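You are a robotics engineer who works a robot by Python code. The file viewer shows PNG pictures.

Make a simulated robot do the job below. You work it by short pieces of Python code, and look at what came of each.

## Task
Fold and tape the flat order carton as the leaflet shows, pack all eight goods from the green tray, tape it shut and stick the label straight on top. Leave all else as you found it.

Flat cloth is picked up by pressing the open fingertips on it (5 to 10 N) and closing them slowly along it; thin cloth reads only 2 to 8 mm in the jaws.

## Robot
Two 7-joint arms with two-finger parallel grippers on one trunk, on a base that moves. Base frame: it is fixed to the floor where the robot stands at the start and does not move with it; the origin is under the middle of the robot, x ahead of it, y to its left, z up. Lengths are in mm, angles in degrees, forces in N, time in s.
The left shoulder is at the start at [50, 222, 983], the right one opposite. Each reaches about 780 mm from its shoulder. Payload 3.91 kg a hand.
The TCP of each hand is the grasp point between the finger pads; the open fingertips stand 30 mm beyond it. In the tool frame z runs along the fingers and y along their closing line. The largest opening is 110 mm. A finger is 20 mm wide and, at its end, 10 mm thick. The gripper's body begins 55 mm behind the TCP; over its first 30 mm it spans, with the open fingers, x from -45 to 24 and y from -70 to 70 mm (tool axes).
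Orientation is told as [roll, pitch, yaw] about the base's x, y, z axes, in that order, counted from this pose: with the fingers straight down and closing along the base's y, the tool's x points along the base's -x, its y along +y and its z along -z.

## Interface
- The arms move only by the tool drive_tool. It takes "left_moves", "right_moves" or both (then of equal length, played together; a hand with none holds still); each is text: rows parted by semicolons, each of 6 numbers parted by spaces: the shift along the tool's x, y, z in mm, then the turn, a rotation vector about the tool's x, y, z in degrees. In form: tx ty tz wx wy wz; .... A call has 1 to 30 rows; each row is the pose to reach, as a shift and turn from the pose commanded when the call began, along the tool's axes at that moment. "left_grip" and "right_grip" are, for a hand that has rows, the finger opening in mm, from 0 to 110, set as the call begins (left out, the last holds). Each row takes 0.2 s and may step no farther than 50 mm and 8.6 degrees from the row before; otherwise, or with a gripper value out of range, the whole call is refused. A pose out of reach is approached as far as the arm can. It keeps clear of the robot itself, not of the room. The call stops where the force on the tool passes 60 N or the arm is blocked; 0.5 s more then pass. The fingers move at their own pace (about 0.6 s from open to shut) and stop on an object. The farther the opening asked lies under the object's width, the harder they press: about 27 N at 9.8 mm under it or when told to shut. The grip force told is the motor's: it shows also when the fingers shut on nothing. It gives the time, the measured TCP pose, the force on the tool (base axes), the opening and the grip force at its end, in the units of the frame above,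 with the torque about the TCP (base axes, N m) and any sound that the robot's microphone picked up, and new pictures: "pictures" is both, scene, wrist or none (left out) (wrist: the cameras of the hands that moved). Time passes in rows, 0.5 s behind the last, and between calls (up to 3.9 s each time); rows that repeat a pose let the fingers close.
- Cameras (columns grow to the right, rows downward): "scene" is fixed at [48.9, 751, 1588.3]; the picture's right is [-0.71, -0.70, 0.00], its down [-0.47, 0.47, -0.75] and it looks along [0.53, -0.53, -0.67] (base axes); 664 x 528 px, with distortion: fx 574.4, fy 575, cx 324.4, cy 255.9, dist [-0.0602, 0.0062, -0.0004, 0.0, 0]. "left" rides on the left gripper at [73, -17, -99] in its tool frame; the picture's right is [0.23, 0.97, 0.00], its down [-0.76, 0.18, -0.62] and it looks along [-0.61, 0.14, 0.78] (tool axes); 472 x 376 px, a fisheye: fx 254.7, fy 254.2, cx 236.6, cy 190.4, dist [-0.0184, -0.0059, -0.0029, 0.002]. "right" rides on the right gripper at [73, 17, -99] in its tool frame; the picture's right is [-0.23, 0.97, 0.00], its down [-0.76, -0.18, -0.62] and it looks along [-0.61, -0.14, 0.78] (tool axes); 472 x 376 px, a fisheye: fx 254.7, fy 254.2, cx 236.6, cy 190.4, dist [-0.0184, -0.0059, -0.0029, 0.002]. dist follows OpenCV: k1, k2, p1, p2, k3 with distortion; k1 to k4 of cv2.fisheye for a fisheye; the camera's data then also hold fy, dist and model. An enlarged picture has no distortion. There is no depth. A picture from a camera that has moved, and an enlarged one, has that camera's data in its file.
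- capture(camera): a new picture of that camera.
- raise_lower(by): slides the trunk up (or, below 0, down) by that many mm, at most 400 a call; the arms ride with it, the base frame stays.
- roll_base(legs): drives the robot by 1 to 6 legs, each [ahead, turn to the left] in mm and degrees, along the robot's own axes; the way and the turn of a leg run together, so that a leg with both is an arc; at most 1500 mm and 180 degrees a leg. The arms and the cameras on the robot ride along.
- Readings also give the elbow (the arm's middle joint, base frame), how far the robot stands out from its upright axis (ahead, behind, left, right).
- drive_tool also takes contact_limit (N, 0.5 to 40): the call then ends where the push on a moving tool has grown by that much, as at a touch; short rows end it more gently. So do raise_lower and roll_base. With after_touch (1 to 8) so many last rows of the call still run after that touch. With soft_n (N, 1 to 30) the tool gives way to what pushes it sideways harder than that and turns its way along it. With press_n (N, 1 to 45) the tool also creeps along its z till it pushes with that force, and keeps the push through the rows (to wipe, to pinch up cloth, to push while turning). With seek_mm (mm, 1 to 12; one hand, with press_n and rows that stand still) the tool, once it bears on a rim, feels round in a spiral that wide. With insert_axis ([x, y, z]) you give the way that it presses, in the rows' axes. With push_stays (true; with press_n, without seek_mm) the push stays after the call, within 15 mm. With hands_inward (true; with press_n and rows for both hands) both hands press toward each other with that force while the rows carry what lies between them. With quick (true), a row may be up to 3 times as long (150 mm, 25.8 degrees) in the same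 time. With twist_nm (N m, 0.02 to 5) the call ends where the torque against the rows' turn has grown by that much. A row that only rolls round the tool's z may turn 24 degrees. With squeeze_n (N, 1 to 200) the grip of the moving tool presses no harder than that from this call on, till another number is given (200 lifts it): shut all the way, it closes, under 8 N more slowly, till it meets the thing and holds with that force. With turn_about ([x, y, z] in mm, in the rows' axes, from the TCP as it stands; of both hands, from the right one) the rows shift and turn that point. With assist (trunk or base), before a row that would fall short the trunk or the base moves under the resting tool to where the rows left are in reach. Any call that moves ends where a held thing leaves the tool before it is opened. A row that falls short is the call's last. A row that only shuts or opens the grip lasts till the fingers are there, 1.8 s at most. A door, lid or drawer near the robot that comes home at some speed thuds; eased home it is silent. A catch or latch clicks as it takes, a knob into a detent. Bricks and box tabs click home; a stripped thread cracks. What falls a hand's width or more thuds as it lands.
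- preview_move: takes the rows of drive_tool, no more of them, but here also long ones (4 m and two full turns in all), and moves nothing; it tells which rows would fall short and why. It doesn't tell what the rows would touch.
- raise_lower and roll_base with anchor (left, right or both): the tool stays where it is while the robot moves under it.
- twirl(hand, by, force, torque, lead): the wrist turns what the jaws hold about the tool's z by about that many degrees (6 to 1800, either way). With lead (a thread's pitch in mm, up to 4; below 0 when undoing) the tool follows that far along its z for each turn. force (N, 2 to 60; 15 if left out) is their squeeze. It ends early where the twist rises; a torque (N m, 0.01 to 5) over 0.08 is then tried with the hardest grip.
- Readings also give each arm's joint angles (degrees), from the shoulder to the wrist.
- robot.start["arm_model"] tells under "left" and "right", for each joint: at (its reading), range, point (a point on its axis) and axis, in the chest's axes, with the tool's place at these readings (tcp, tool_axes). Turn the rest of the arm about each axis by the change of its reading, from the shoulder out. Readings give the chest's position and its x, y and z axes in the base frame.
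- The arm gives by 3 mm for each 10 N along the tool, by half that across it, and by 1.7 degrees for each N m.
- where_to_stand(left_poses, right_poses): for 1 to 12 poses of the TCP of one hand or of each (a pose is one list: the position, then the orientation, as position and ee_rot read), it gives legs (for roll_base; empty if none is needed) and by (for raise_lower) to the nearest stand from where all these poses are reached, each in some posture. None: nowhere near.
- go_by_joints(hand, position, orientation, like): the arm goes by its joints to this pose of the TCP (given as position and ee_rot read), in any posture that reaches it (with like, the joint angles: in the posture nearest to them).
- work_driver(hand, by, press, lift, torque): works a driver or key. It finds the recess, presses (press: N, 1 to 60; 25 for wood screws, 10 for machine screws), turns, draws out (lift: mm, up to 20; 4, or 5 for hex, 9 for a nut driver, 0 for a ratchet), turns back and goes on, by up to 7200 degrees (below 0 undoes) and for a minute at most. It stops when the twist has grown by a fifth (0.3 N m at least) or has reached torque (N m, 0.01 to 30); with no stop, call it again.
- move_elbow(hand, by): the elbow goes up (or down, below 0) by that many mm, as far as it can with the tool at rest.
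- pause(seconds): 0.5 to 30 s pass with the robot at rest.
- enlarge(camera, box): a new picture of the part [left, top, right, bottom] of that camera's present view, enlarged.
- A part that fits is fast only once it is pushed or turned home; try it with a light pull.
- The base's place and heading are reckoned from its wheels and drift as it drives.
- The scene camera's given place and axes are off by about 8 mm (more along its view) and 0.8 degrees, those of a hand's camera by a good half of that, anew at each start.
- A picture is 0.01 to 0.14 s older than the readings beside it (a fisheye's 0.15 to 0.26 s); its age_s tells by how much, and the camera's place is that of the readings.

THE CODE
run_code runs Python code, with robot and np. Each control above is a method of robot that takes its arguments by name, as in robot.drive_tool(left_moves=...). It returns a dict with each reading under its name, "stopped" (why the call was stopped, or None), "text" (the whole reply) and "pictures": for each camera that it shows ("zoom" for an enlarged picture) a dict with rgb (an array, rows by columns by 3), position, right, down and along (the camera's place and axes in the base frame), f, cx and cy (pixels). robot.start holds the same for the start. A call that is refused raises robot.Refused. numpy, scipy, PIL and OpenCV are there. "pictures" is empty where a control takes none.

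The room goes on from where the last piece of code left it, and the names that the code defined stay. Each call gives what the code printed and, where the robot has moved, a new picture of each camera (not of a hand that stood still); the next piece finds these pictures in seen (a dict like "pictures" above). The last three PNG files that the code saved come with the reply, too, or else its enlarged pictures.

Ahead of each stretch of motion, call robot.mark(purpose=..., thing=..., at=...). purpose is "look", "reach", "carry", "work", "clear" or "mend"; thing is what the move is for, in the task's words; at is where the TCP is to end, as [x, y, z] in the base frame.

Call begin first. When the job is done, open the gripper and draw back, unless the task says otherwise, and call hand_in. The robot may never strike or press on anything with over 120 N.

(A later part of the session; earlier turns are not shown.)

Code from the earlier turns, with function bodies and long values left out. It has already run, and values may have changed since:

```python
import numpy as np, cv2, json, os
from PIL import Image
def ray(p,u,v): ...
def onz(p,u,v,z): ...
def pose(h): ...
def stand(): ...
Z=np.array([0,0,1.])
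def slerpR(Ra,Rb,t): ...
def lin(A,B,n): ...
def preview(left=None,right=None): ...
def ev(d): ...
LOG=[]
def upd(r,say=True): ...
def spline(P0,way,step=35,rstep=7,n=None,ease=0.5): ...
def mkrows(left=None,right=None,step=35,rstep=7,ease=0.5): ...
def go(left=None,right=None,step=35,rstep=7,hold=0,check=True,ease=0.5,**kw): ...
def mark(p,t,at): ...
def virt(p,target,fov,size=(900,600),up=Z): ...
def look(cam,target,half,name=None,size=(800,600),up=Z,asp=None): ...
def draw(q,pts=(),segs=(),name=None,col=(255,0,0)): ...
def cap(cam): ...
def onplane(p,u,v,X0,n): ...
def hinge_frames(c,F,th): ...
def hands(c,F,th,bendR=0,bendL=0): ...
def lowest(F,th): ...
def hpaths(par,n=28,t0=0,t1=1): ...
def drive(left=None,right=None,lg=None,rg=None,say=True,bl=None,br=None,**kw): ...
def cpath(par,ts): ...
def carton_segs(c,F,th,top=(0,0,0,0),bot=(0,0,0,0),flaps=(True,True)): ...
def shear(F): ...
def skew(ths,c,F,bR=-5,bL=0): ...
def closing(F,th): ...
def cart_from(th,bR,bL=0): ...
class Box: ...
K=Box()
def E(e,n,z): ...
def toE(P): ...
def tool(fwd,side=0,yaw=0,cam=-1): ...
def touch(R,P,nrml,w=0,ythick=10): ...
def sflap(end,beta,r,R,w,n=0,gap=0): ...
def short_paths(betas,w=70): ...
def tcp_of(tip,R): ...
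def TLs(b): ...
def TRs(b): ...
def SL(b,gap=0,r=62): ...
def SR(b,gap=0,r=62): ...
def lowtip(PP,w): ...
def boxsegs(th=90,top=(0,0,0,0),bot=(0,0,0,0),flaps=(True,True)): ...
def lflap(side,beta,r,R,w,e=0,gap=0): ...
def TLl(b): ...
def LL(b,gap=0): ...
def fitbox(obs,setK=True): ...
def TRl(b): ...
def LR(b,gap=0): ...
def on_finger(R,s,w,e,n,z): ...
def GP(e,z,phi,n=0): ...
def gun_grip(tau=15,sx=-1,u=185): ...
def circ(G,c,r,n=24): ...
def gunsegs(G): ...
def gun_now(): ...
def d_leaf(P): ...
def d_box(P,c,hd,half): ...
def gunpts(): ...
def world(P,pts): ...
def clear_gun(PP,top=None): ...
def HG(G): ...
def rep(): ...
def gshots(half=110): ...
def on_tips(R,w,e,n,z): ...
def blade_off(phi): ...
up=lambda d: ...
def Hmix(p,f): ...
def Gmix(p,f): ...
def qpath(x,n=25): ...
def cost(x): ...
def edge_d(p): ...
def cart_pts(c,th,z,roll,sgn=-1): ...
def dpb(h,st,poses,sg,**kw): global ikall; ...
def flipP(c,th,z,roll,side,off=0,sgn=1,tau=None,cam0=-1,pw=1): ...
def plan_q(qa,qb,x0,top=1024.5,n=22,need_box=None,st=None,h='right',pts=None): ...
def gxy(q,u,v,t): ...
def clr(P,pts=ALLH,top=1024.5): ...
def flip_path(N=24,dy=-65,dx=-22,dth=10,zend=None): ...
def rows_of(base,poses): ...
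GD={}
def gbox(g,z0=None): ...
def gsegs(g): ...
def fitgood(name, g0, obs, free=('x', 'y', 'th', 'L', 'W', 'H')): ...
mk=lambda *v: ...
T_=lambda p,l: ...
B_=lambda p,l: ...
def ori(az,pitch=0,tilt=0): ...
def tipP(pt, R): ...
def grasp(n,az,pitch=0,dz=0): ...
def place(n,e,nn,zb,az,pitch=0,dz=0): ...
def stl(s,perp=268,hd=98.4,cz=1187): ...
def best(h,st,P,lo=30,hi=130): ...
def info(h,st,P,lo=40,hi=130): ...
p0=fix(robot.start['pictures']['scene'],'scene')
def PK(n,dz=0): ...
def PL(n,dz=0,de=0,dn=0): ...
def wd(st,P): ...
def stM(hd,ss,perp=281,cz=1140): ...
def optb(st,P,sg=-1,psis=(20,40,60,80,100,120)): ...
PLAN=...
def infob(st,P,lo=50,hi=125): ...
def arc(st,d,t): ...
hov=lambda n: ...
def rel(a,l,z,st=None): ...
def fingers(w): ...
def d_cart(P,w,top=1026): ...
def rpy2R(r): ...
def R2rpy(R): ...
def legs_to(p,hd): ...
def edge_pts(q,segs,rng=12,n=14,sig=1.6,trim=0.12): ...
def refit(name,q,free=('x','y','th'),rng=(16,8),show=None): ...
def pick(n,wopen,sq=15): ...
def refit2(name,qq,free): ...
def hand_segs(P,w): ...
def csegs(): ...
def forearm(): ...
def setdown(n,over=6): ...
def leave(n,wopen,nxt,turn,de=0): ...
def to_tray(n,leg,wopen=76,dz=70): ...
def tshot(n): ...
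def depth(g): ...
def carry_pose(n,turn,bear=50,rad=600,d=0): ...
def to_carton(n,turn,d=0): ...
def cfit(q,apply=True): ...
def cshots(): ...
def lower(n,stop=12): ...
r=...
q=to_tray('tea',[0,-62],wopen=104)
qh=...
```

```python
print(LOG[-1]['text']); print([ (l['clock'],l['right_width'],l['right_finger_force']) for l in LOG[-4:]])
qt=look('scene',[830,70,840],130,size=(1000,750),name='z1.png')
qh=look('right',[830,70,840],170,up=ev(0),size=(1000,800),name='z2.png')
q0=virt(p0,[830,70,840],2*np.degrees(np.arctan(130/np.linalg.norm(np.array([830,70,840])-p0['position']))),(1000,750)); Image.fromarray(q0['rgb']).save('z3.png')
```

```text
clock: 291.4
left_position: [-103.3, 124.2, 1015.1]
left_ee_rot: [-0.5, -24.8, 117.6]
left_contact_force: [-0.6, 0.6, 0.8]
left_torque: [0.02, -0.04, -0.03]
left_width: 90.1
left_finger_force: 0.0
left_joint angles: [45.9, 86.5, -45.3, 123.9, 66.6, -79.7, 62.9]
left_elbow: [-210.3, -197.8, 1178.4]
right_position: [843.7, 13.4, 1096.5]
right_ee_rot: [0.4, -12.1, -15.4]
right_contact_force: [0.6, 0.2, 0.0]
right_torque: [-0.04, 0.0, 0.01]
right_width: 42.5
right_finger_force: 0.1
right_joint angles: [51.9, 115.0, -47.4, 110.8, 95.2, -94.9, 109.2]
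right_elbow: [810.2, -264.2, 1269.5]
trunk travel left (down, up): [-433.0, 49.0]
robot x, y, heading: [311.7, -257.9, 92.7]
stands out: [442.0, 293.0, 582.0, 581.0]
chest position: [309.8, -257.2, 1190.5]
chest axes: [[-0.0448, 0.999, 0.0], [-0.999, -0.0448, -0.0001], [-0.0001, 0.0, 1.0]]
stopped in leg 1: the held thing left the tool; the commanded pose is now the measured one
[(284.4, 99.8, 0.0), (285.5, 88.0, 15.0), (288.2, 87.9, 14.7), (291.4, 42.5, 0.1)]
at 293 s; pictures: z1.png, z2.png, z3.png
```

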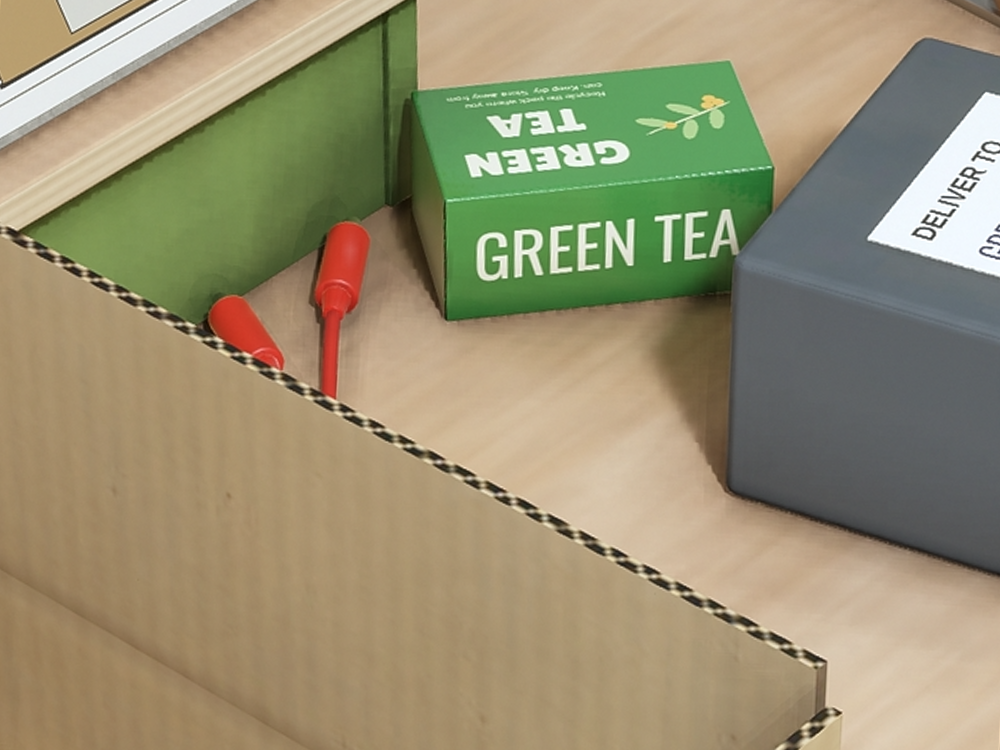

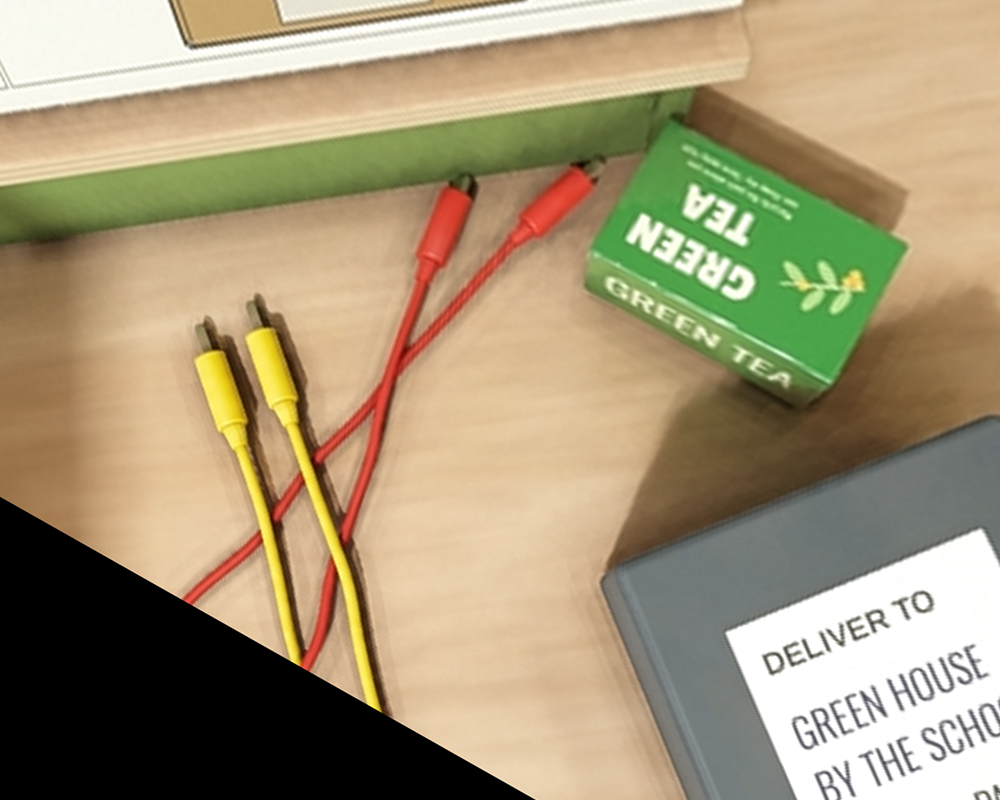

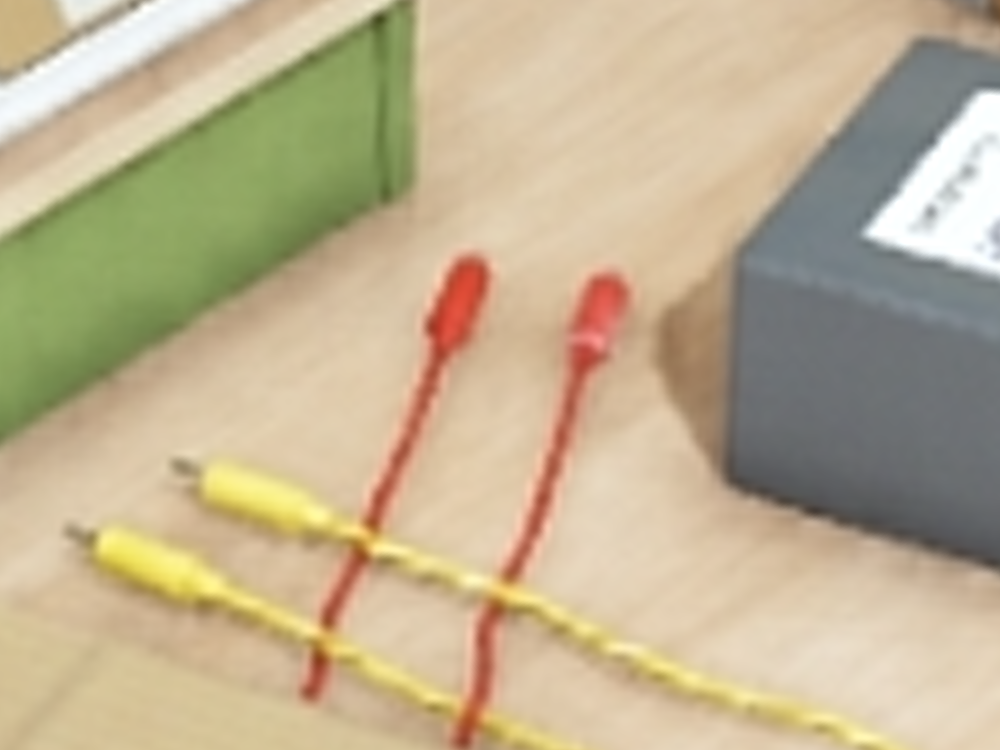

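```python
GD['tea0']=dict(GD['tea']); g=GD['tea']; g.update(z0=820.5,x=870,y=10,th=62)
gs=dict(g)
fitgood('teaS',gs,T_(qt,[(412,92),(729,62),(773,167),(446,201)])+B_(qt,[(447,320)]),free=('x','y','th'))
fitgood('tea',g,T_(qh,[(590,252),(672,121),(906,240),(833,385)]),free=('x','y','th'))
print('hand cam now:')
for nm,uv in dict(redA_tip=(600,163),redA_back=(522,235),redB_tip=(466,178),redB_back=(426,268),yel1_tip=(254,297),yel1_back=(290,420),yel2_tip=(203,320),yel2_back=(238,445),cross=(403,360)).items(): print(' ',nm,np.round(onz(qh,*uv,826),1))
print('scene now:',[np.round(onz(qt,*uv,826),1) for uv in [(352,228),(335,305),(220,305),(275,365)]])
print('start:')
for nm,uv in dict(red1_front=(472,262),red1_back=(442,345),red2_front=(606,280),red2_back=(585,360),yel1_tip=(175,463),yel1_back=(325,522),yel2_tip=(68,530),yel2_back=(222,590),x11=(370,542),x12=(505,593),x21=(328,645),x22=(470,715)).items(): print(' ',nm,np.round(onz(q0,*uv,826),1))
for nm,uv,z in [('shelf corner',(747,62),909),('shelf edge',(100,150),909),('leaflet corner',(742,4),915),('stand foot',(645,152),820),('stand foot',(50,235),820),('printer',(603,578),893),('printer',(990,415),893)]: print(nm,np.round(onz(qh,*uv,z),1))
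```

```text
teaS {'x': 879.4, 'y': -5.4, 'L': 89.1, 'W': 55.4, 'H': 39.5, 'th': 59.2, 'z0': 820.5} res [0.4 0.5 0.3 0.1 0.6] [1, 2, 3, 0, 4]
tea {'x': 876.3, 'y': -12.3, 'L': 89.1, 'W': 55.4, 'H': 39.5, 'th': 59.5, 'z0': 820.5} res [0.6 1.4 1.5 0.1] [0, 1, 2, 3]
hand cam now:
  redA_tip [922.7  33.4 826. ]
  redA_back [894.7  62.4 826. ]
  redB_tip [917.5  83.1 826. ]
  redB_back [882.5  97.5 826. ]
  yel1_tip [872.1 160.3 826. ]
  yel1_back [826.3 145.1 826. ]
  yel2_tip [863.6 178.5 826. ]
  yel2_back [817.4 163.2 826. ]
  cross [847.9 105.2 826. ]
scene now: [array([924.1,  42.5, 826. ]), array([898.4,  69.7, 826. ]), array([918.8,  93.2, 826. ]), array([887.3,  99.4, 826. ])]
start:
  red1_front [889.7  28.3 826. ]
  red1_back [865.2  60.  826. ]
  red2_front [859.2   6.4 826. ]
  red2_back [835.1  35.7 826. ]
  yel1_tip [870.3 146.2 826. ]
  yel1_back [825.5 132.8 826. ]
  yel2_tip [865.7 184.2 826. ]
  yel2_back [820.7 169.9 826. ]
  x11 [811.6 129.5 826. ]
  x12 [773.5 117.4 826. ]
  x21 [786.5 163.8 826. ]
  x22 [743.1 154.9 826. ]
shelf corner [914.7  -3.9 909. ]
shelf edge [890.3 183.9 909. ]
leaflet corner [929.5  -2.  915. ]
stand foot [929.6  15.9 820. ]
stand foot [899.5 241.2 820. ]
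printer [768.2  39.7 893. ]
printer [813.3 -69.9 893. ]
at 293 s; pictures: none, as the robot has not moved
```

```python
g=GD['tea']; g['d']=25; PLAN['tea'].update(az=149.5,p=18,off=0,e=86,n=8)
SHELF=dict(c=np.array([914.7,-3.9,0]))
def d_shelf(X):
    Q=np.atleast_2d(X); c=SHELF['c']; return np.minimum(d_box(Q,c+100*ev(8)+235*ev(98)+Z*903,8,np.array([100,235,6])),d_box(Q,c+118*ev(8)+235*ev(98)+Z*860,8,np.array([100,218,40])))
def d_prn(X): return d_box(np.atleast_2d(X),np.array([768.2,39.7,856])-54*ev(22.3)-59*ev(112.3),22.3,np.array([54,59,37]))
def hand_pts(w):
    B=[[x,y,z] for x in (-20,20) for y in (-57,-28,0,28,57) for z in (-55,-85,-110)]+[[-45,y,z] for y in (-22,22) for z in (-55,-95)]+[[x,y,z] for x in (62,105) for y in (-3,37) for z in (-88,-125)]
    F=[[x,s*(w/2+t),z] for x in(-10,10) for s in(-1,1) for t,z in((0,30),(10,30),(11,10),(0,0),(15,0),(16,-20),(18,-40),(18,-60))]
    return np.array(B+F,float)
def room(P,w):
    X=P[0]+hand_pts(w)@P[1].T; return [round(float(v)) for v in (d_shelf(X).min(),d_prn(X).min(),d_leaf(X).min(),X[:,2].min()-820)]
st2=arc(stand(),0,15.5)
for p in (12,18,24):
    PLAN['tea']['p']=p; P=PK('tea'); Hh=(P[0]-70*P[1][:,2],P[1])
    print(p,room(P,100),room(Hh,100),[infob(st2,Q) for Q in (Hh,P,hov('tea'),PL('tea'))])
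PLAN['tea']['p']=18
```

```text
12 [1, 15, 8, 15] [6, 21, 19, 83] ['16(D363 q7 120)', '24(D389 q7 123)', '21(D546 q7 87)', '41(D559 q7 88)']
18 [6, 11, 12, 15] [11, 16, 24, 82] ['18(D349 q7 131)', '26(D380 q7 133)', '21(D536 q7 92)', '43(D550 q7 95)']
24 [11, 7, 15, 15] [17, 11, 29, 79] ['21(D339 q7 139)', '29(D372 q7 141)', '22(D527 q7 96)', '42(D544 q7 102)']
at 293 s; pictures: none, as the robot has not moved
```

```python
g['d']=22; PLAN['tea'].update(p=18,off=9)
P=PK('tea'); Hh=(P[0]-80*P[1][:,2],P[1]); print(room(P,100),room(Hh,104),room(PK('tea',80),104))
mark('mend','green tea',P[0])
r=upd(robot.roll_base(legs=[[0,15.5]]),False)
way=[(Hh[0]+Z*50+np.array([-15,15,0]),Hh[1]),Hh]
a,b=mkrows(None,way,38,7); print([room(Q,104) for Q in b])
r=go(None,way,step=38,rg=104,ease=0.8)
qh=look('right',[880,25,850],130,up=ev(-30),size=(1000,800)); refit('tea',qh,rng=(24,14,8))
c=SHELF['c']; draw(qh,segs=gsegs(GD['tea'])[:4]+[(c+Z*909,c+Z*909+120*ev(98))],name='z1.png');
```

```text
[11, 7, 18, 18] [23, 22, 37, 94] [15, 32, 23, 98]
[[186, 169, 178, 240], [166, 155, 158, 227], [143, 137, 135, 209], [116, 114, 111, 187], [89, 89, 88, 162], [63, 65, 68, 138], [39, 40, 50, 113], [23, 22, 37, 94]]
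t 296.4 stopped: None | base [310.3, -255.5, 108.1] chest z 1191.1
  l [-190.3, -0.0, 1015.0] [-0.5, -24.8, 133.2] F [-0.8, -0.1, -0.8] T [-0.01, -0.01, 0.01] w 90.1 g 0.1 q [46, 86, -45, 124, 66, -80, 63]
  r [838.6, 11.0, 944.9] [0.0, -17.9, -30.5] F [-0.1, 0.0, 0.9] T [-0.01, 0.01, 0.03] w 104.1 g 0.1 q [54, 129, -91, 116, 82, -65, 132]
  > right joints allow a turn about the tool's z of: [40.0, -300.0]
tea {'x': (np.float64(874.0), np.float64(-2.3)), 'y': (np.float64(-8.6), np.float64(3.6)), 'th': (np.float64(59.4), np.float64(-0.1))} med res 1.13
at 296 s; pictures: scene, right, left, z1.png
```

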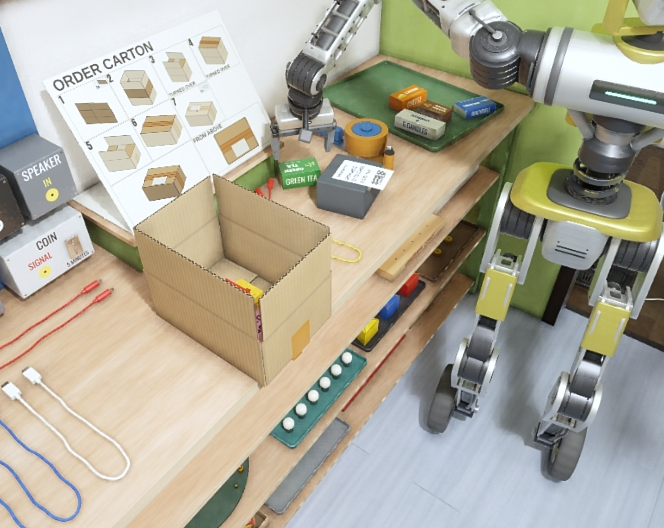

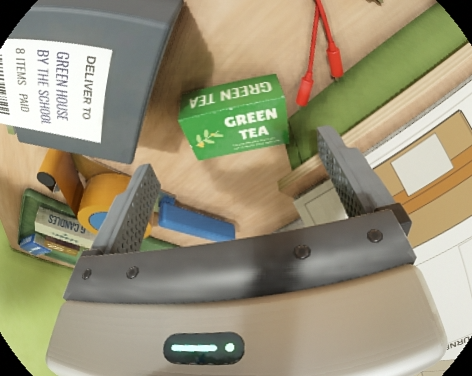

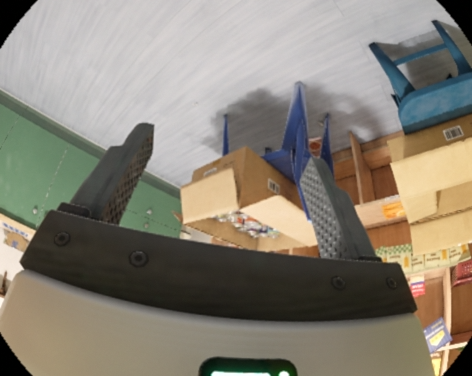

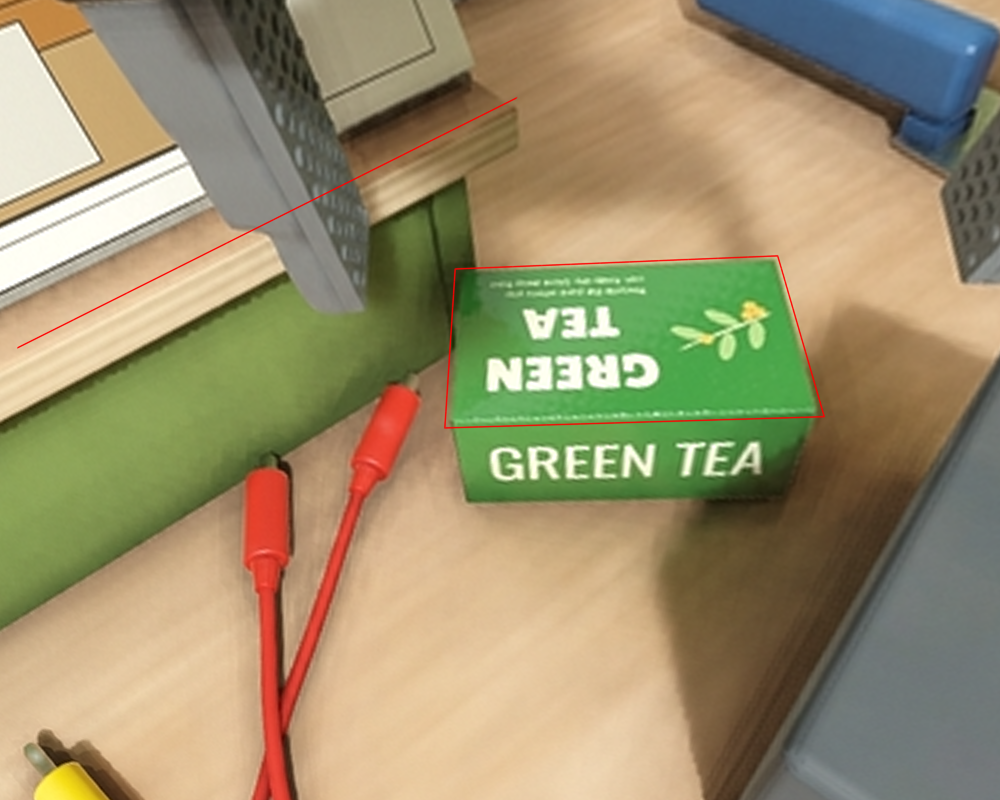

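```python
P=PK('tea'); mark('mend','green tea',P[0])
r=drive(None,lin(pose('right'),P,8),rg=101,contact_limit=4)
if not r['stopped']:
    r=drive(None,[P],rg=0,br=P,squeeze_n=22)
    q=look('right',[875,-10,850],110,up=ev(-30),size=(900,700),name='z1.png')
```

```text
t 299.9 stopped: None | base [310.3, -255.5, 108.1] chest z 1190.7
  l [-190.3, -0.0, 1015.0] [-0.5, -24.8, 133.2] F [-0.1, -0.1, -0.8] T [-0.01, 0.03, 0.01] w 90.1 g 0.1 q [46, 86, -45, 124, 67, -80, 63]
  r [857.9, -0.6, 870.1] [0.1, -17.9, -30.5] F [-0.1, 0.5, -0.8] T [0.03, 0.02, 0.0] w 101.3 g 0.1 q [55, 120, -105, 109, 76, -53, 135]
  > right joints allow a turn about the tool's z of: [40.0, -310.0]
t 300.9 stopped: None | base [310.3, -255.5, 108.1] chest z 1190.7
  l [-190.3, -0.0, 1015.0] [-0.5, -24.8, 133.2] F [-0.1, -0.7, 0.2] T [-0.02, 0.0, 0.01] w 90.1 g 0.0 q [46, 86, -45, 124, 67, -80, 63]
  r [858.0, -0.7, 870.2] [0.1, -17.9, -30.5] F [-0.2, 0.5, 0.2] T [-0.01, 0.01, 0.06] w 87.7 g 20.6 q [55, 120, -105, 109, 76, -53, 135]
  > left_mean force: [-0.1, -0.01, -0.04]
  > right_mean force: [-0.07, -0.07, 0.14]
  > right joints allow a turn about the tool's z of: [40.0, -310.0]
at 301 s; pictures: scene, right, z1.png
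```

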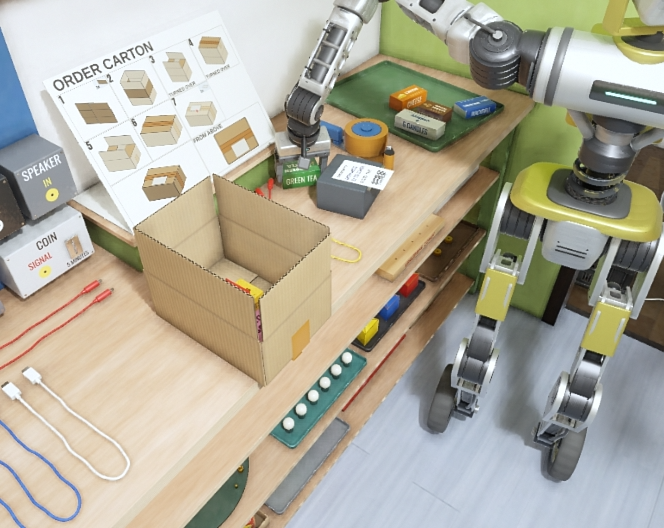

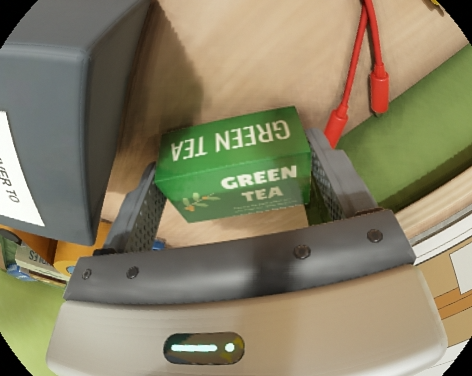

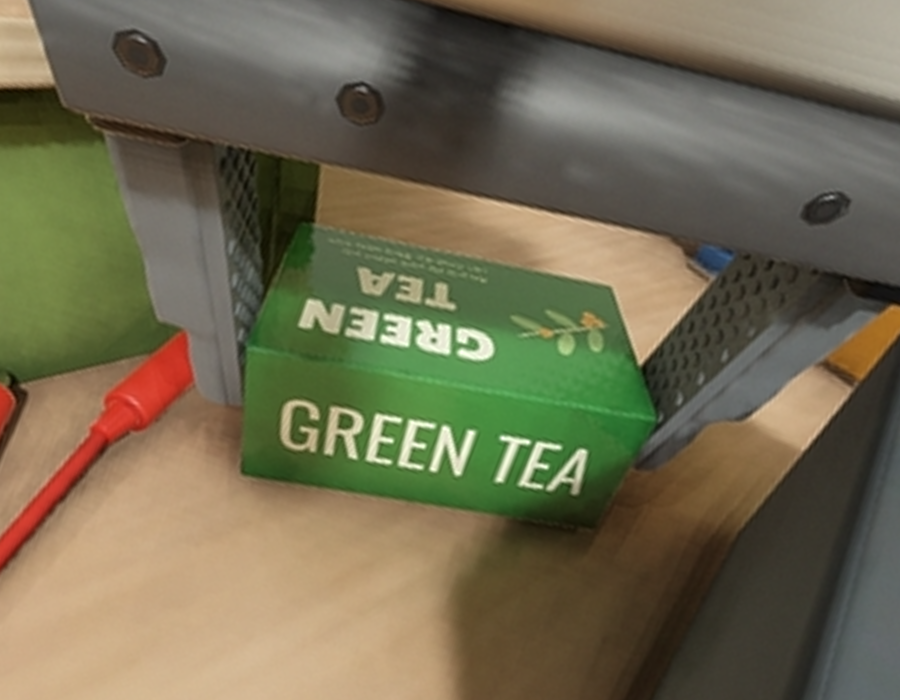

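```python
P0=pose('right'); u_=ev(149.5); H=hov('tea')
way=[(P0[0]+u_*12+Z*14,P0[1]),(P0[0]+u_*24+Z*34,P0[1]),(P0[0]+u_*40+Z*90,P0[1]),(np.array([770,130,1080.]),slerpR(P0[1],H[1],0.45)),H]
mark('carry','green tea',PL('tea')[0])
a,b=mkrows(None,way,30,7,0.8); print([round(d_cart(Q,88)) for Q in b])
gb=gbox(GD['tea']); loc=(gb-P0[0])@P0[1]
print([ (round(d_shelf(Q[0]+loc@Q[1].T).min()),round(d_prn(Q[0]+loc@Q[1].T).min()),round(d_box(Q[0]+loc@Q[1].T,E(0,0,923),K.hd,np.array([134,94,103])).min())) for Q in b])
r=go(None,way,step=30,ease=0.8)
qh=look('right',E(20,0,990),190,up=ev(K.hd),size=(900,800)); cfit(qh); draw(qh,segs=csegs(),name='z1.png');
```

```text
[174, 168, 162, 158, 155, 151, 143, 136, 133, 108, 79, 52, 35, 35, 37, 38, 39, 39, 39, 40]
[(14, 24, 248), (20, 19, 242), (11, 13, 235), (17, 8, 230), (21, 11, 226), (35, 37, 216), (62, 66, 198), (92, 96, 172), (118, 122, 141), (135, 143, 110), (144, 156, 80), (151, 174, 50), (157, 195, 22), (162, 220, 17), (166, 245, 19), (170, 270, 20), (172, 293, 21), (174, 312, 21), (175, 327, 21), (176, 335, 21)]
t 305.6 stopped: None | base [310.3, -255.5, 108.1] chest z 1190.7
  l [-190.3, -0.0, 1015.0] [-0.5, -24.8, 133.2] F [-0.1, -0.5, 0.2] T [0.01, 0.04, 0.02] w 90.1 g 0.1 q [41, 86, -40, 124, 66, -80, 63]
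  r [707.7, 376.8, 1095.5] [-0.5, -18.0, 7.9] F [-0.5, 0.5, -0.6] T [-0.01, 0.01, 0.01] w 87.7 g 20.2 q [84, 58, -58, 56, 52, -110, 87]
  > right joints allow a turn about the tool's z of: [90.0, -260.0]
carton shift e,n (np.float64(5.0), np.float64(0.0))
at 306 s; pictures: scene, right, z1.png
```

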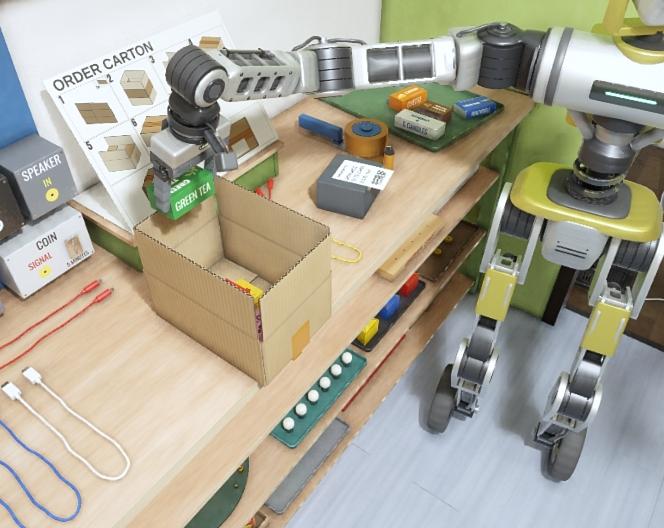

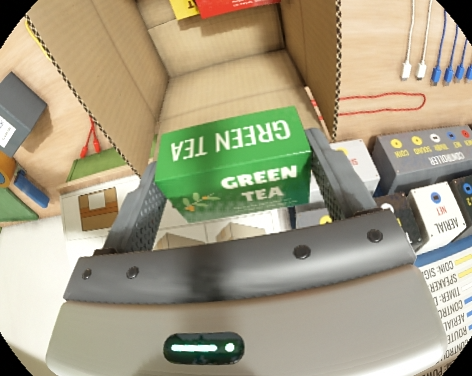

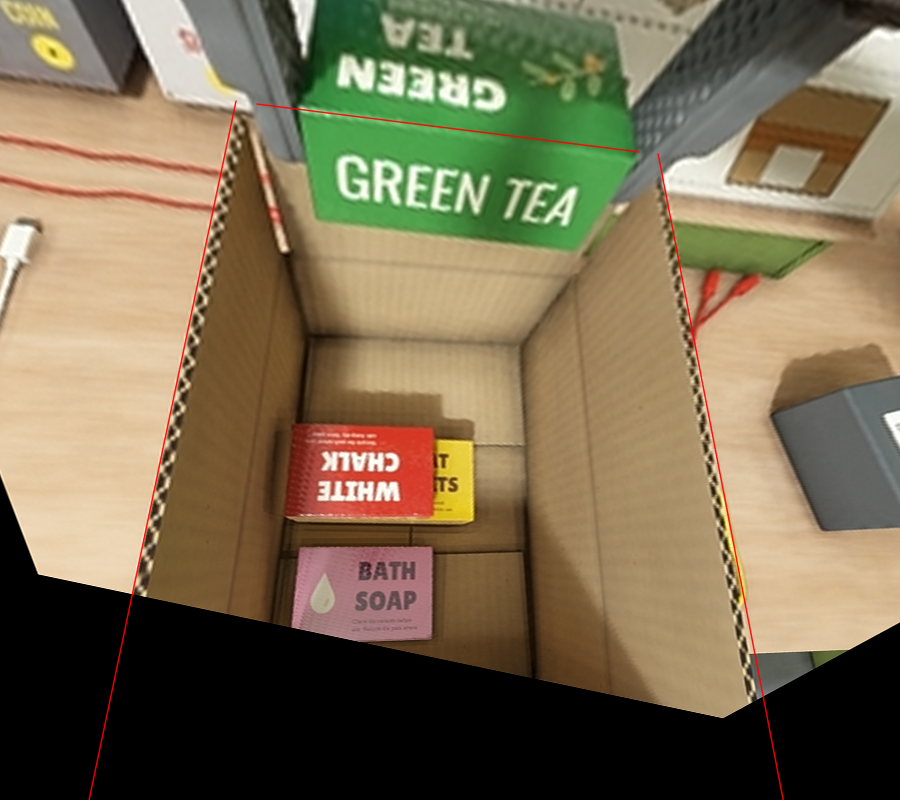

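```python
for nm,uv,z in [('far-left',(309,337),826),('far-right',(521,343),826),('chalk far',(293,424),885.5),('chalk far',(434,426),885.5),('chalk near',(286,516),885.5),('soap far',(300,546),856),('hinge fl',(288,254),933),('hinge fr',(581,270),933)]: print(nm,np.round(toE(onz(qh,*uv,z)),1))
p_,R_=pose('right')
for nm,uv,s in [('tea near top L',(300,107),1),('tea near top R',(636,152),-1),('tea near bottom L',(318,220),1),('tea near bottom R',(578,249),-1)]:
    o,d=ray(qh,*uv); nL=ev(K.hd+90); t=((p_+s*44*nL-o)@nL)/(d@nL); print(nm,np.round(toE(o+t*d)-toE(p_),1))
print('planned: middle of the tea from the TCP',np.round(toE(E(86,8,826+19.75))-toE(PL('tea')[0]),1))
```

```text
far-left [119.   86.5 826. ]
far-right [128.5 -91.2 826. ]
chalk far [ 30.   80.6 885.5]
chalk far [ 32.9  -7.5 885.5]
chalk near [-25.3  78.5 885.5]
soap far [-41.3  72.9 856. ]
hinge fl [119.4  86.1 933. ]
hinge fr [130.2 -97.1 933. ]
tea near top L [  5.4  44.  -18. ]
tea near top R [ -1.9 -44.  -10. ]
tea near bottom L [  7.2  44.  -62.2]
tea near bottom R [ -5.3 -44.  -46.4]
planned: middle of the tea from the TCP [ 18.3   0.  -29.4]
at 306 s; pictures: none, as the robot has not moved
```

```python
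K.c=E(-5,-1.5,0); K.hd+=0.8
PLAN['tea'].update(off=16,e=84,n=6)
r=lower('tea',14)
if r and not r['stopped'] and np.linalg.norm(r['right_contact_force'])<3:
    r=setdown('tea')
q=look('right',E(70,5,850),130,up=ev(8),size=(900,750),name='z1.png')
```

```text
F [-0.5, 0.3, -0.5] T [0.02, 0.01, 0.03] None [ 59.4   7.  889. ]
forearm axis over the right flap at [  -0.  -92. 1083.] elbow [ 691.   81. 1110.]
stopped: stopped in row 4 (right hand): the force height vs plan 2.3 F [0.2, -0.3, 1.7] T [0.0, -0.04, 0.03] at [ 57.7   6.2 877.4]
at 309 s; pictures: scene, right, z1.png
```

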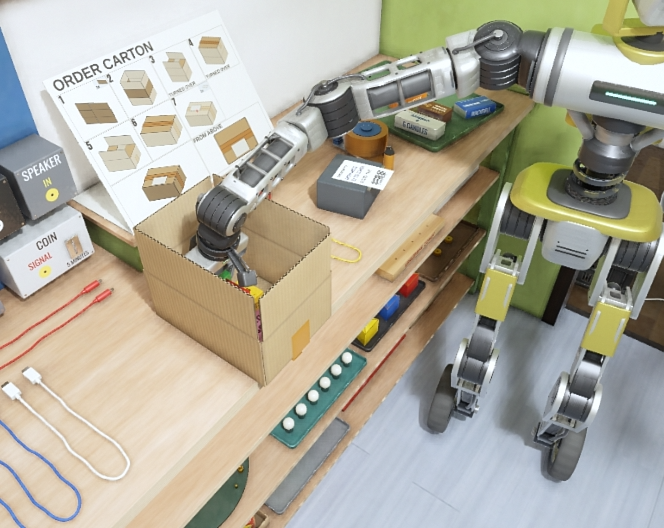

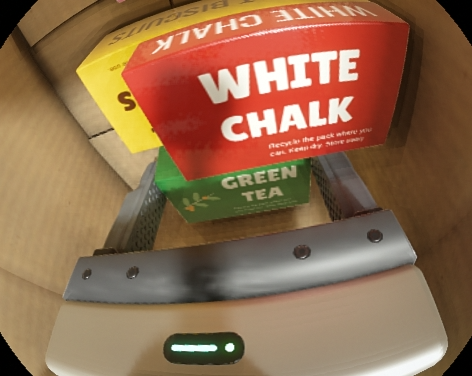

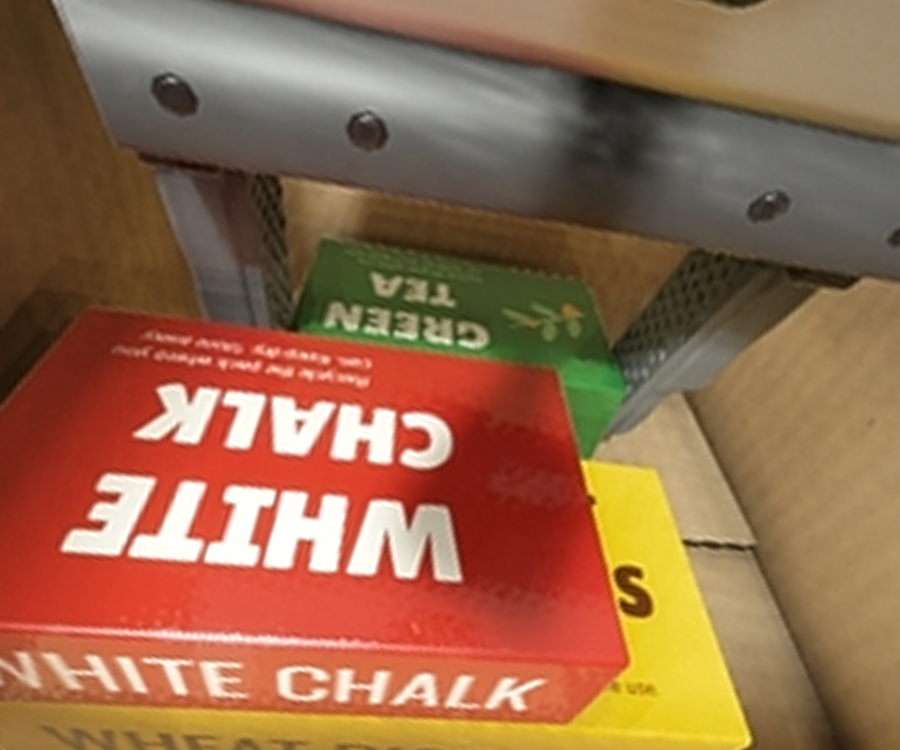

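```python
SHELF['c']=np.array([911.5,-0.5,0])
PB=dict(c=np.array([888,98,0.]),az=157.6); 
Pp=tipP(PB['c']+Z*822,ori(PB['az'],28)); Hp=(Pp[0]-65*Pp[1][:,2],Pp[1]); print(room(Pp,26),room(Hp,26),infob(stand(),Pp),infob(stand(),Hp))
for az,p,z in [(130,12,825),(135,12,825),(135,8,825),(135,18,825)]: 
    Pt=tipP(np.array([837,25,z]),ori(az,p)); print(az,p,room(Pt,26),infob(stand(),Pt))
P0=pose('right')
way=[(P0[0]+Z*50,P0[1]),(P0[0]+Z*170,P0[1]),(P0[0]+Z*208-ev(98)*15,P0[1]),(np.array([765,200,1090.]),slerpR(P0[1],Hp[1],0.5)),(np.array([805,140,1000.]),slerpR(P0[1],Hp[1],0.9)),Hp]
b=[P0]*2+spline(P0,way,40,7.5,ease=0.6); print([round(d_cart(Q,100)) for Q in b[9:]]); print(preview(None,b)['text'][:200])
mark('clear','green tea',b[9][0]); r=drive(None,b[:10],rg=100,say=False)
mark('mend','red lead',Pp[0]); r=drive(None,b[10:],rg=30,br=b[9])
qh=look('right',[860,85,826],120,up=ev(-22),size=(1000,800),name='z1.png')
```

```text
[2, 53, 18, 2] [19, 71, 27, 59] 38(D434 q7 133) 37(D404 q7 134)
130 12 [22, 13, 38, 5] 25(D392 q7 146)
135 12 [24, 13, 40, 5] 28(D388 q7 143)
135 8 [20, 15, 37, 5] 30(D391 q7 140)
135 18 [30, 10, 46, 5] 25(D387 q7 146)
[29, 31, 31, 32, 45, 59, 51, 53, 53, 59, 64, 67]
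every row is in reach
t 314.2 stopped: None | base [310.3, -255.5, 108.1] chest z 1189.4
  l [-190.4, -0.1, 1015.0] [-0.5, -24.8, 133.2] F [1.0, -0.8, 0.6] T [0.02, 0.02, 0.03] w 90.1 g 0.0 q [41, 86, -40, 124, 67, -80, 63]
  r [848.1, 114.0, 909.6] [-0.3, -27.9, -22.0] F [-0.3, -0.6, -0.4] T [0.01, 0.01, -0.01] w 29.8 g 0.1 q [56, 106, -87, 100, 71, -77, 133]
  > right joints allow a turn about the tool's z of: [40.0, -300.0]
at 314 s; pictures: scene, right, z1.png
```

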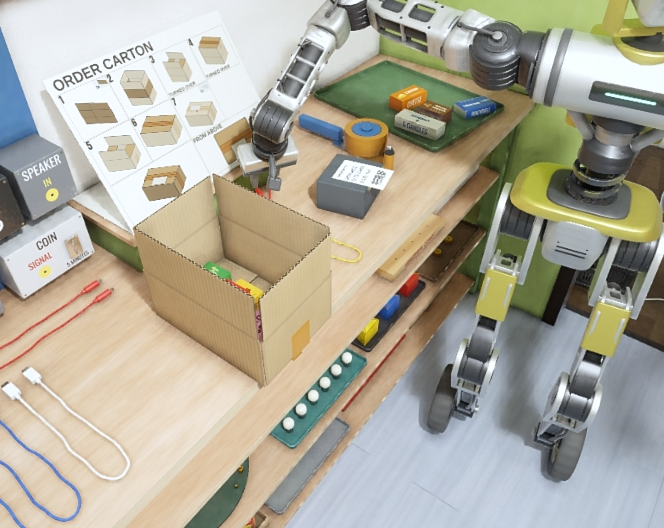

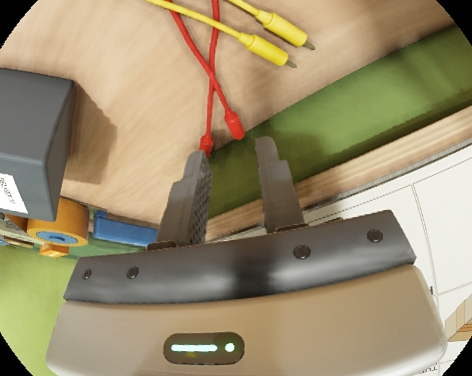

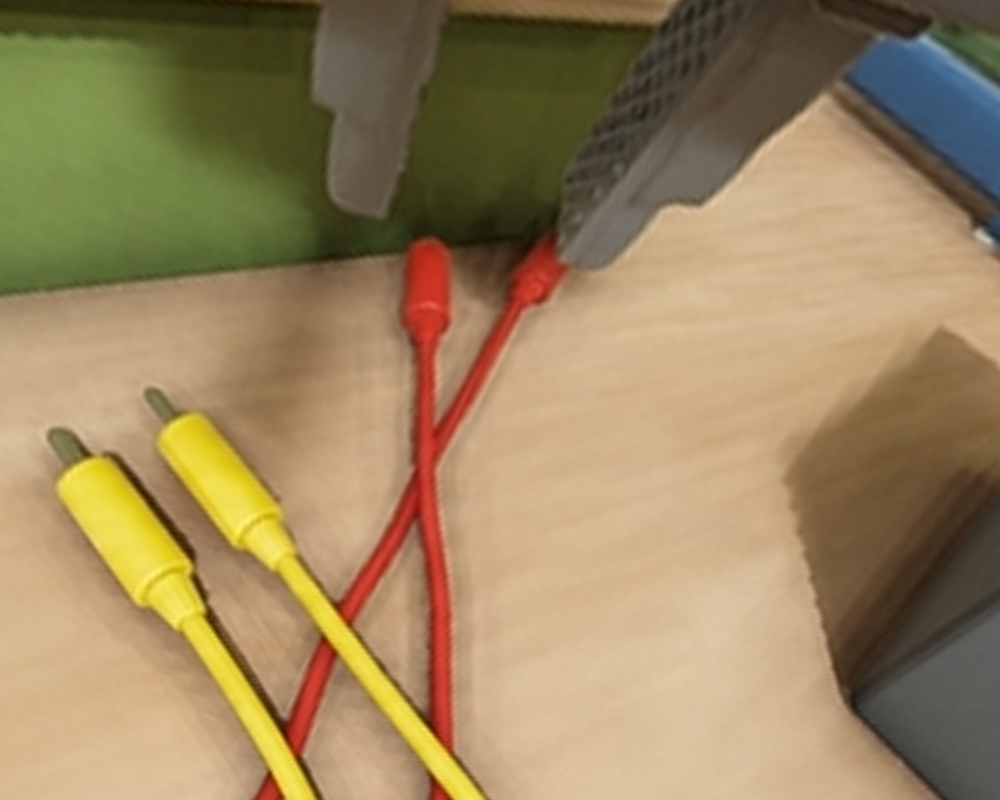

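```python
for nm,uv,z in [('B rear',(427,322),826),('B front',(427,256),826),('B cable',(428,450),826),('B cable',(440,650),823),('A rear',(530,288),826),('A cable',(440,440),822),('foot',(200,272),820),('foot',(500,245),820),('printer foot',(852,706),820)]: print(nm,np.round(onz(qh,*uv,z),1))
ph=cap('right')
print('shelf top edge',[np.round(onz(ph,*uv,909),1) for uv in [(330,186),(440,141)]])
for back in (0,6):
  for p in (28,33,38,43):
    Pp=tipP(PB['c']+back*ev(157.6)+Z*822,ori(157.6,p)); X=Pp[0]+hand_pts(26)@Pp[1].T; k=d_shelf(X).argmin()
    print(back,p,room(Pp,26),hand_pts(26)[k],'camera low',round(X[34:42,2].min()-820))
```

```text
B rear [887.3  94.8 826. ]
B front [912.5  86.4 826. ]
B cable [848.  107.7 826. ]
B cable [804.3 119.2 823. ]
A rear [898.7  59.9 826. ]
A cable [853.2 102.  822. ]
foot [914.1 145.1 820. ]
foot [924.4  57.  820. ]
printer foot [771.9  33.  820. ]
shelf top edge [array([894. , 154.8, 909. ]), array([886.4, 228.9, 909. ])]
0 28 [2, 53, 18, 2] [-20.  57. -55.] camera low 62
0 33 [6, 48, 22, 2] [-20.  57. -55.] camera low 49
0 38 [9, 45, 27, 2] [-10.  23.  30.] camera low 36
0 43 [10, 43, 31, 2] [-10.  23.  30.] camera low 24
6 28 [6, 49, 22, 2] [-20.  57. -55.] camera low 62
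6 33 [11, 47, 27, 2] [-20.  57. -55.] camera low 49
6 38 [14, 45, 31, 2] [-10.  23.  30.] camera low 36
6 43 [15, 44, 35, 2] [-10.  23.  30.] camera low 24
at 314 s; pictures: none, as the robot has not moved
```

```python
Pp=tipP(np.array([896.5,92.8,822.]),ori(174,38)); Hp=(Pp[0]-40*Pp[1][:,2],Pp[1]); print(room(Pp,21),room(Hp,21),infob(stand(),Pp))
b=spline(pose('right'),[Hp,Pp],n=12,ease=0.2); print([room(Q,24)[0] for Q in b],[round(d_cart(Q,24)) for Q in b[::3]])
if min(room(Q,21)[0] for Q in b)>=6:
    mark('mend','red lead',Pp[0])
    r=drive(None,b,rg=21,contact_limit=3)
    q=look('right',[895,90,826],70,up=ev(-6),size=(900,700),name='z1.png')
```

```text
[7, 38, 34, 2] [29, 37, 36, 34] 35(D401 q7 134)
[18, 19, 19, 21, 22, 25, 27, 29, 28, 22, 14, 7] [75, 90, 100, 105]
t 317.9 stopped: None | base [310.3, -255.5, 108.1] chest z 1189.4
  l [-190.5, -0.1, 1014.9] [-0.5, -24.8, 133.2] F [0.0, -0.1, 0.0] T [0.01, 0.0, 0.0] w 90.1 g 0.0 q [41, 86, -40, 124, 67, -80, 63]
  r [876.8, 96.2, 852.9] [0.3, -38.2, -6.1] F [-0.6, 0.9, 2.1] T [-0.02, 0.03, -0.02] w 20.3 g 0.1 q [47, 102, -96, 101, 50, -64, 138]
  > right joints allow a turn about the tool's z of: [30.0, -310.0]
at 318 s; pictures: scene, right, z1.png
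```

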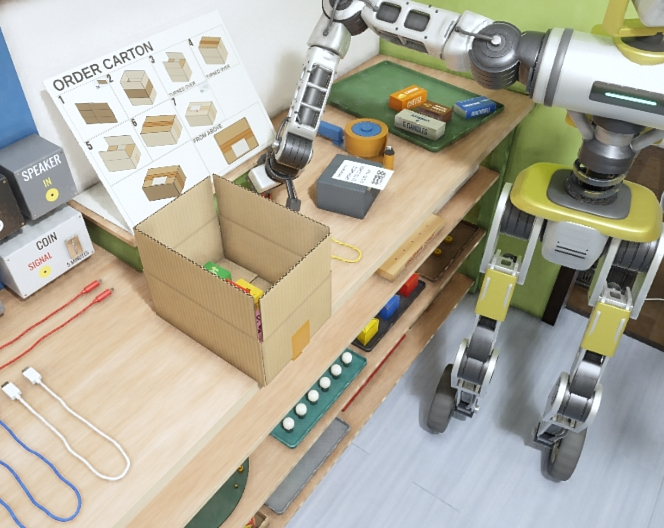

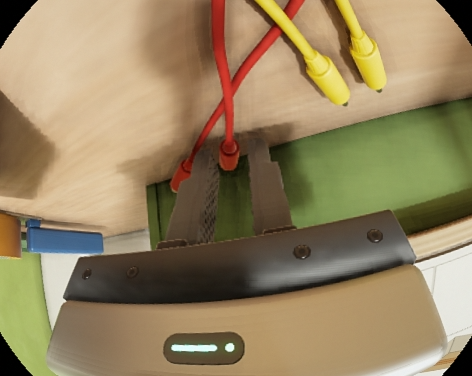

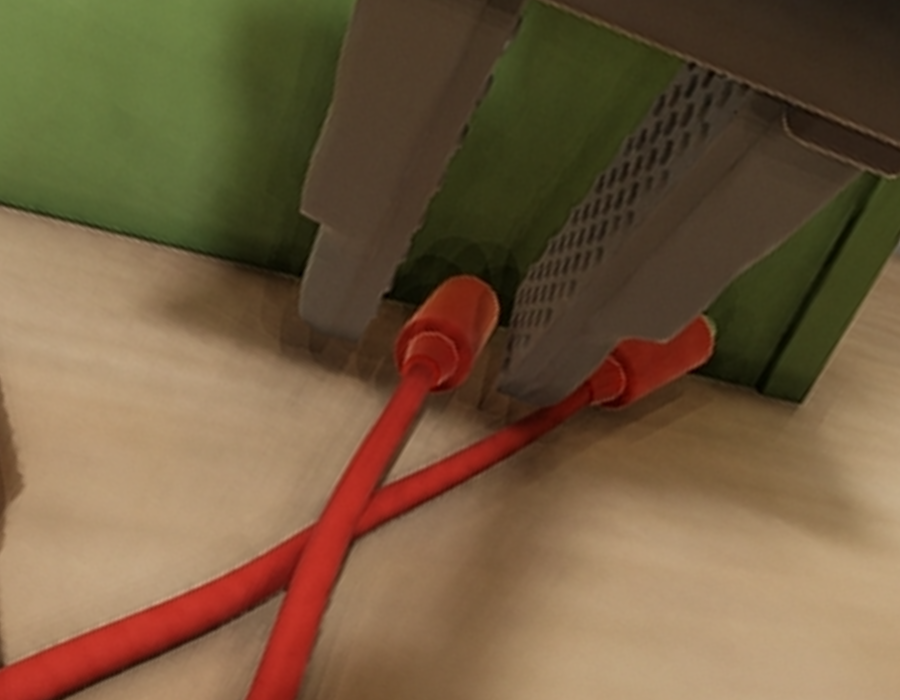

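```python
P0=pose('right')
r=drive(None,[(P0[0]+Z*0.3,P0[1])],rg=0,squeeze_n=8)
if r['right_width']>5:
    P0=pose('right')
    Pt=tipP(np.array([834,28,825.]),ori(131,12))
    way=[(P0[0]+ev(174)*16+Z*12,P0[1]),tipP(np.array([858,70,846.]),ori(155,26)),tipP(np.array([838,36,843.]),ori(135,14)),Pt]
    a,b=mkrows(None,way,16,6,0.6); print([room(Q,12)[:2] for Q in b])
    if min(min(room(Q,12)[:2]) for Q in b)>=6:
        mark('mend','red lead',Pt[0]); r=go(None,way,step=16,rstep=6,ease=0.6)
q=look('right',[835,40,826],80,up=ev(-45),size=(900,700),name='z1.png'); q=look('scene',[830,70,840],130,size=(1000,750),name='z2.png')
```

```text
t 319.0 stopped: None | base [310.3, -255.5, 108.1] chest z 1189.3
  l [-190.4, -0.1, 1014.9] [-0.5, -24.8, 133.2] F [-0.8, -0.5, -0.3] T [0.02, 0.01, -0.03] w 90.1 g 0.1 q [41, 86, -40, 124, 67, -80, 63]
  r [878.4, 94.5, 854.1] [0.2, -38.1, -6.4] F [-1.5, -1.4, 1.1] T [-0.05, 0.0, -0.03] w 12.5 g 6.6 q [47, 102, -96, 101, 51, -64, 138]
  > right joints allow a turn about the tool's z of: [30.0, -310.0]
[[15, 36], [23, 35], [28, 34], [34, 30], [36, 29], [39, 29], [37, 29], [35, 29], [34, 30], [33, 30], [27, 21], [25, 13]]
t 322.1 stopped: None | base [310.3, -255.4, 108.1] chest z 1188.6
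  l [-190.5, -0.0, 1014.8] [-0.5, -24.8, 133.2] F [0.0, -0.5, 0.5] T [-0.02, -0.02, -0.01] w 90.1 g 0.1 q [41, 86, -40, 124, 67, -80, 63]
  r [830.2, 34.4, 854.5] [0.3, -12.0, -48.9] F [0.6, 2.4, 3.0] T [0.02, -0.03, 0.03] w 11.2 g 7.4 q [57, 115, -103, 104, 85, -55, 149]
  > right joints allow a turn about the tool's z of: [20.0, -320.0]
at 322 s; pictures: scene, right, z1.png, z2.png
```

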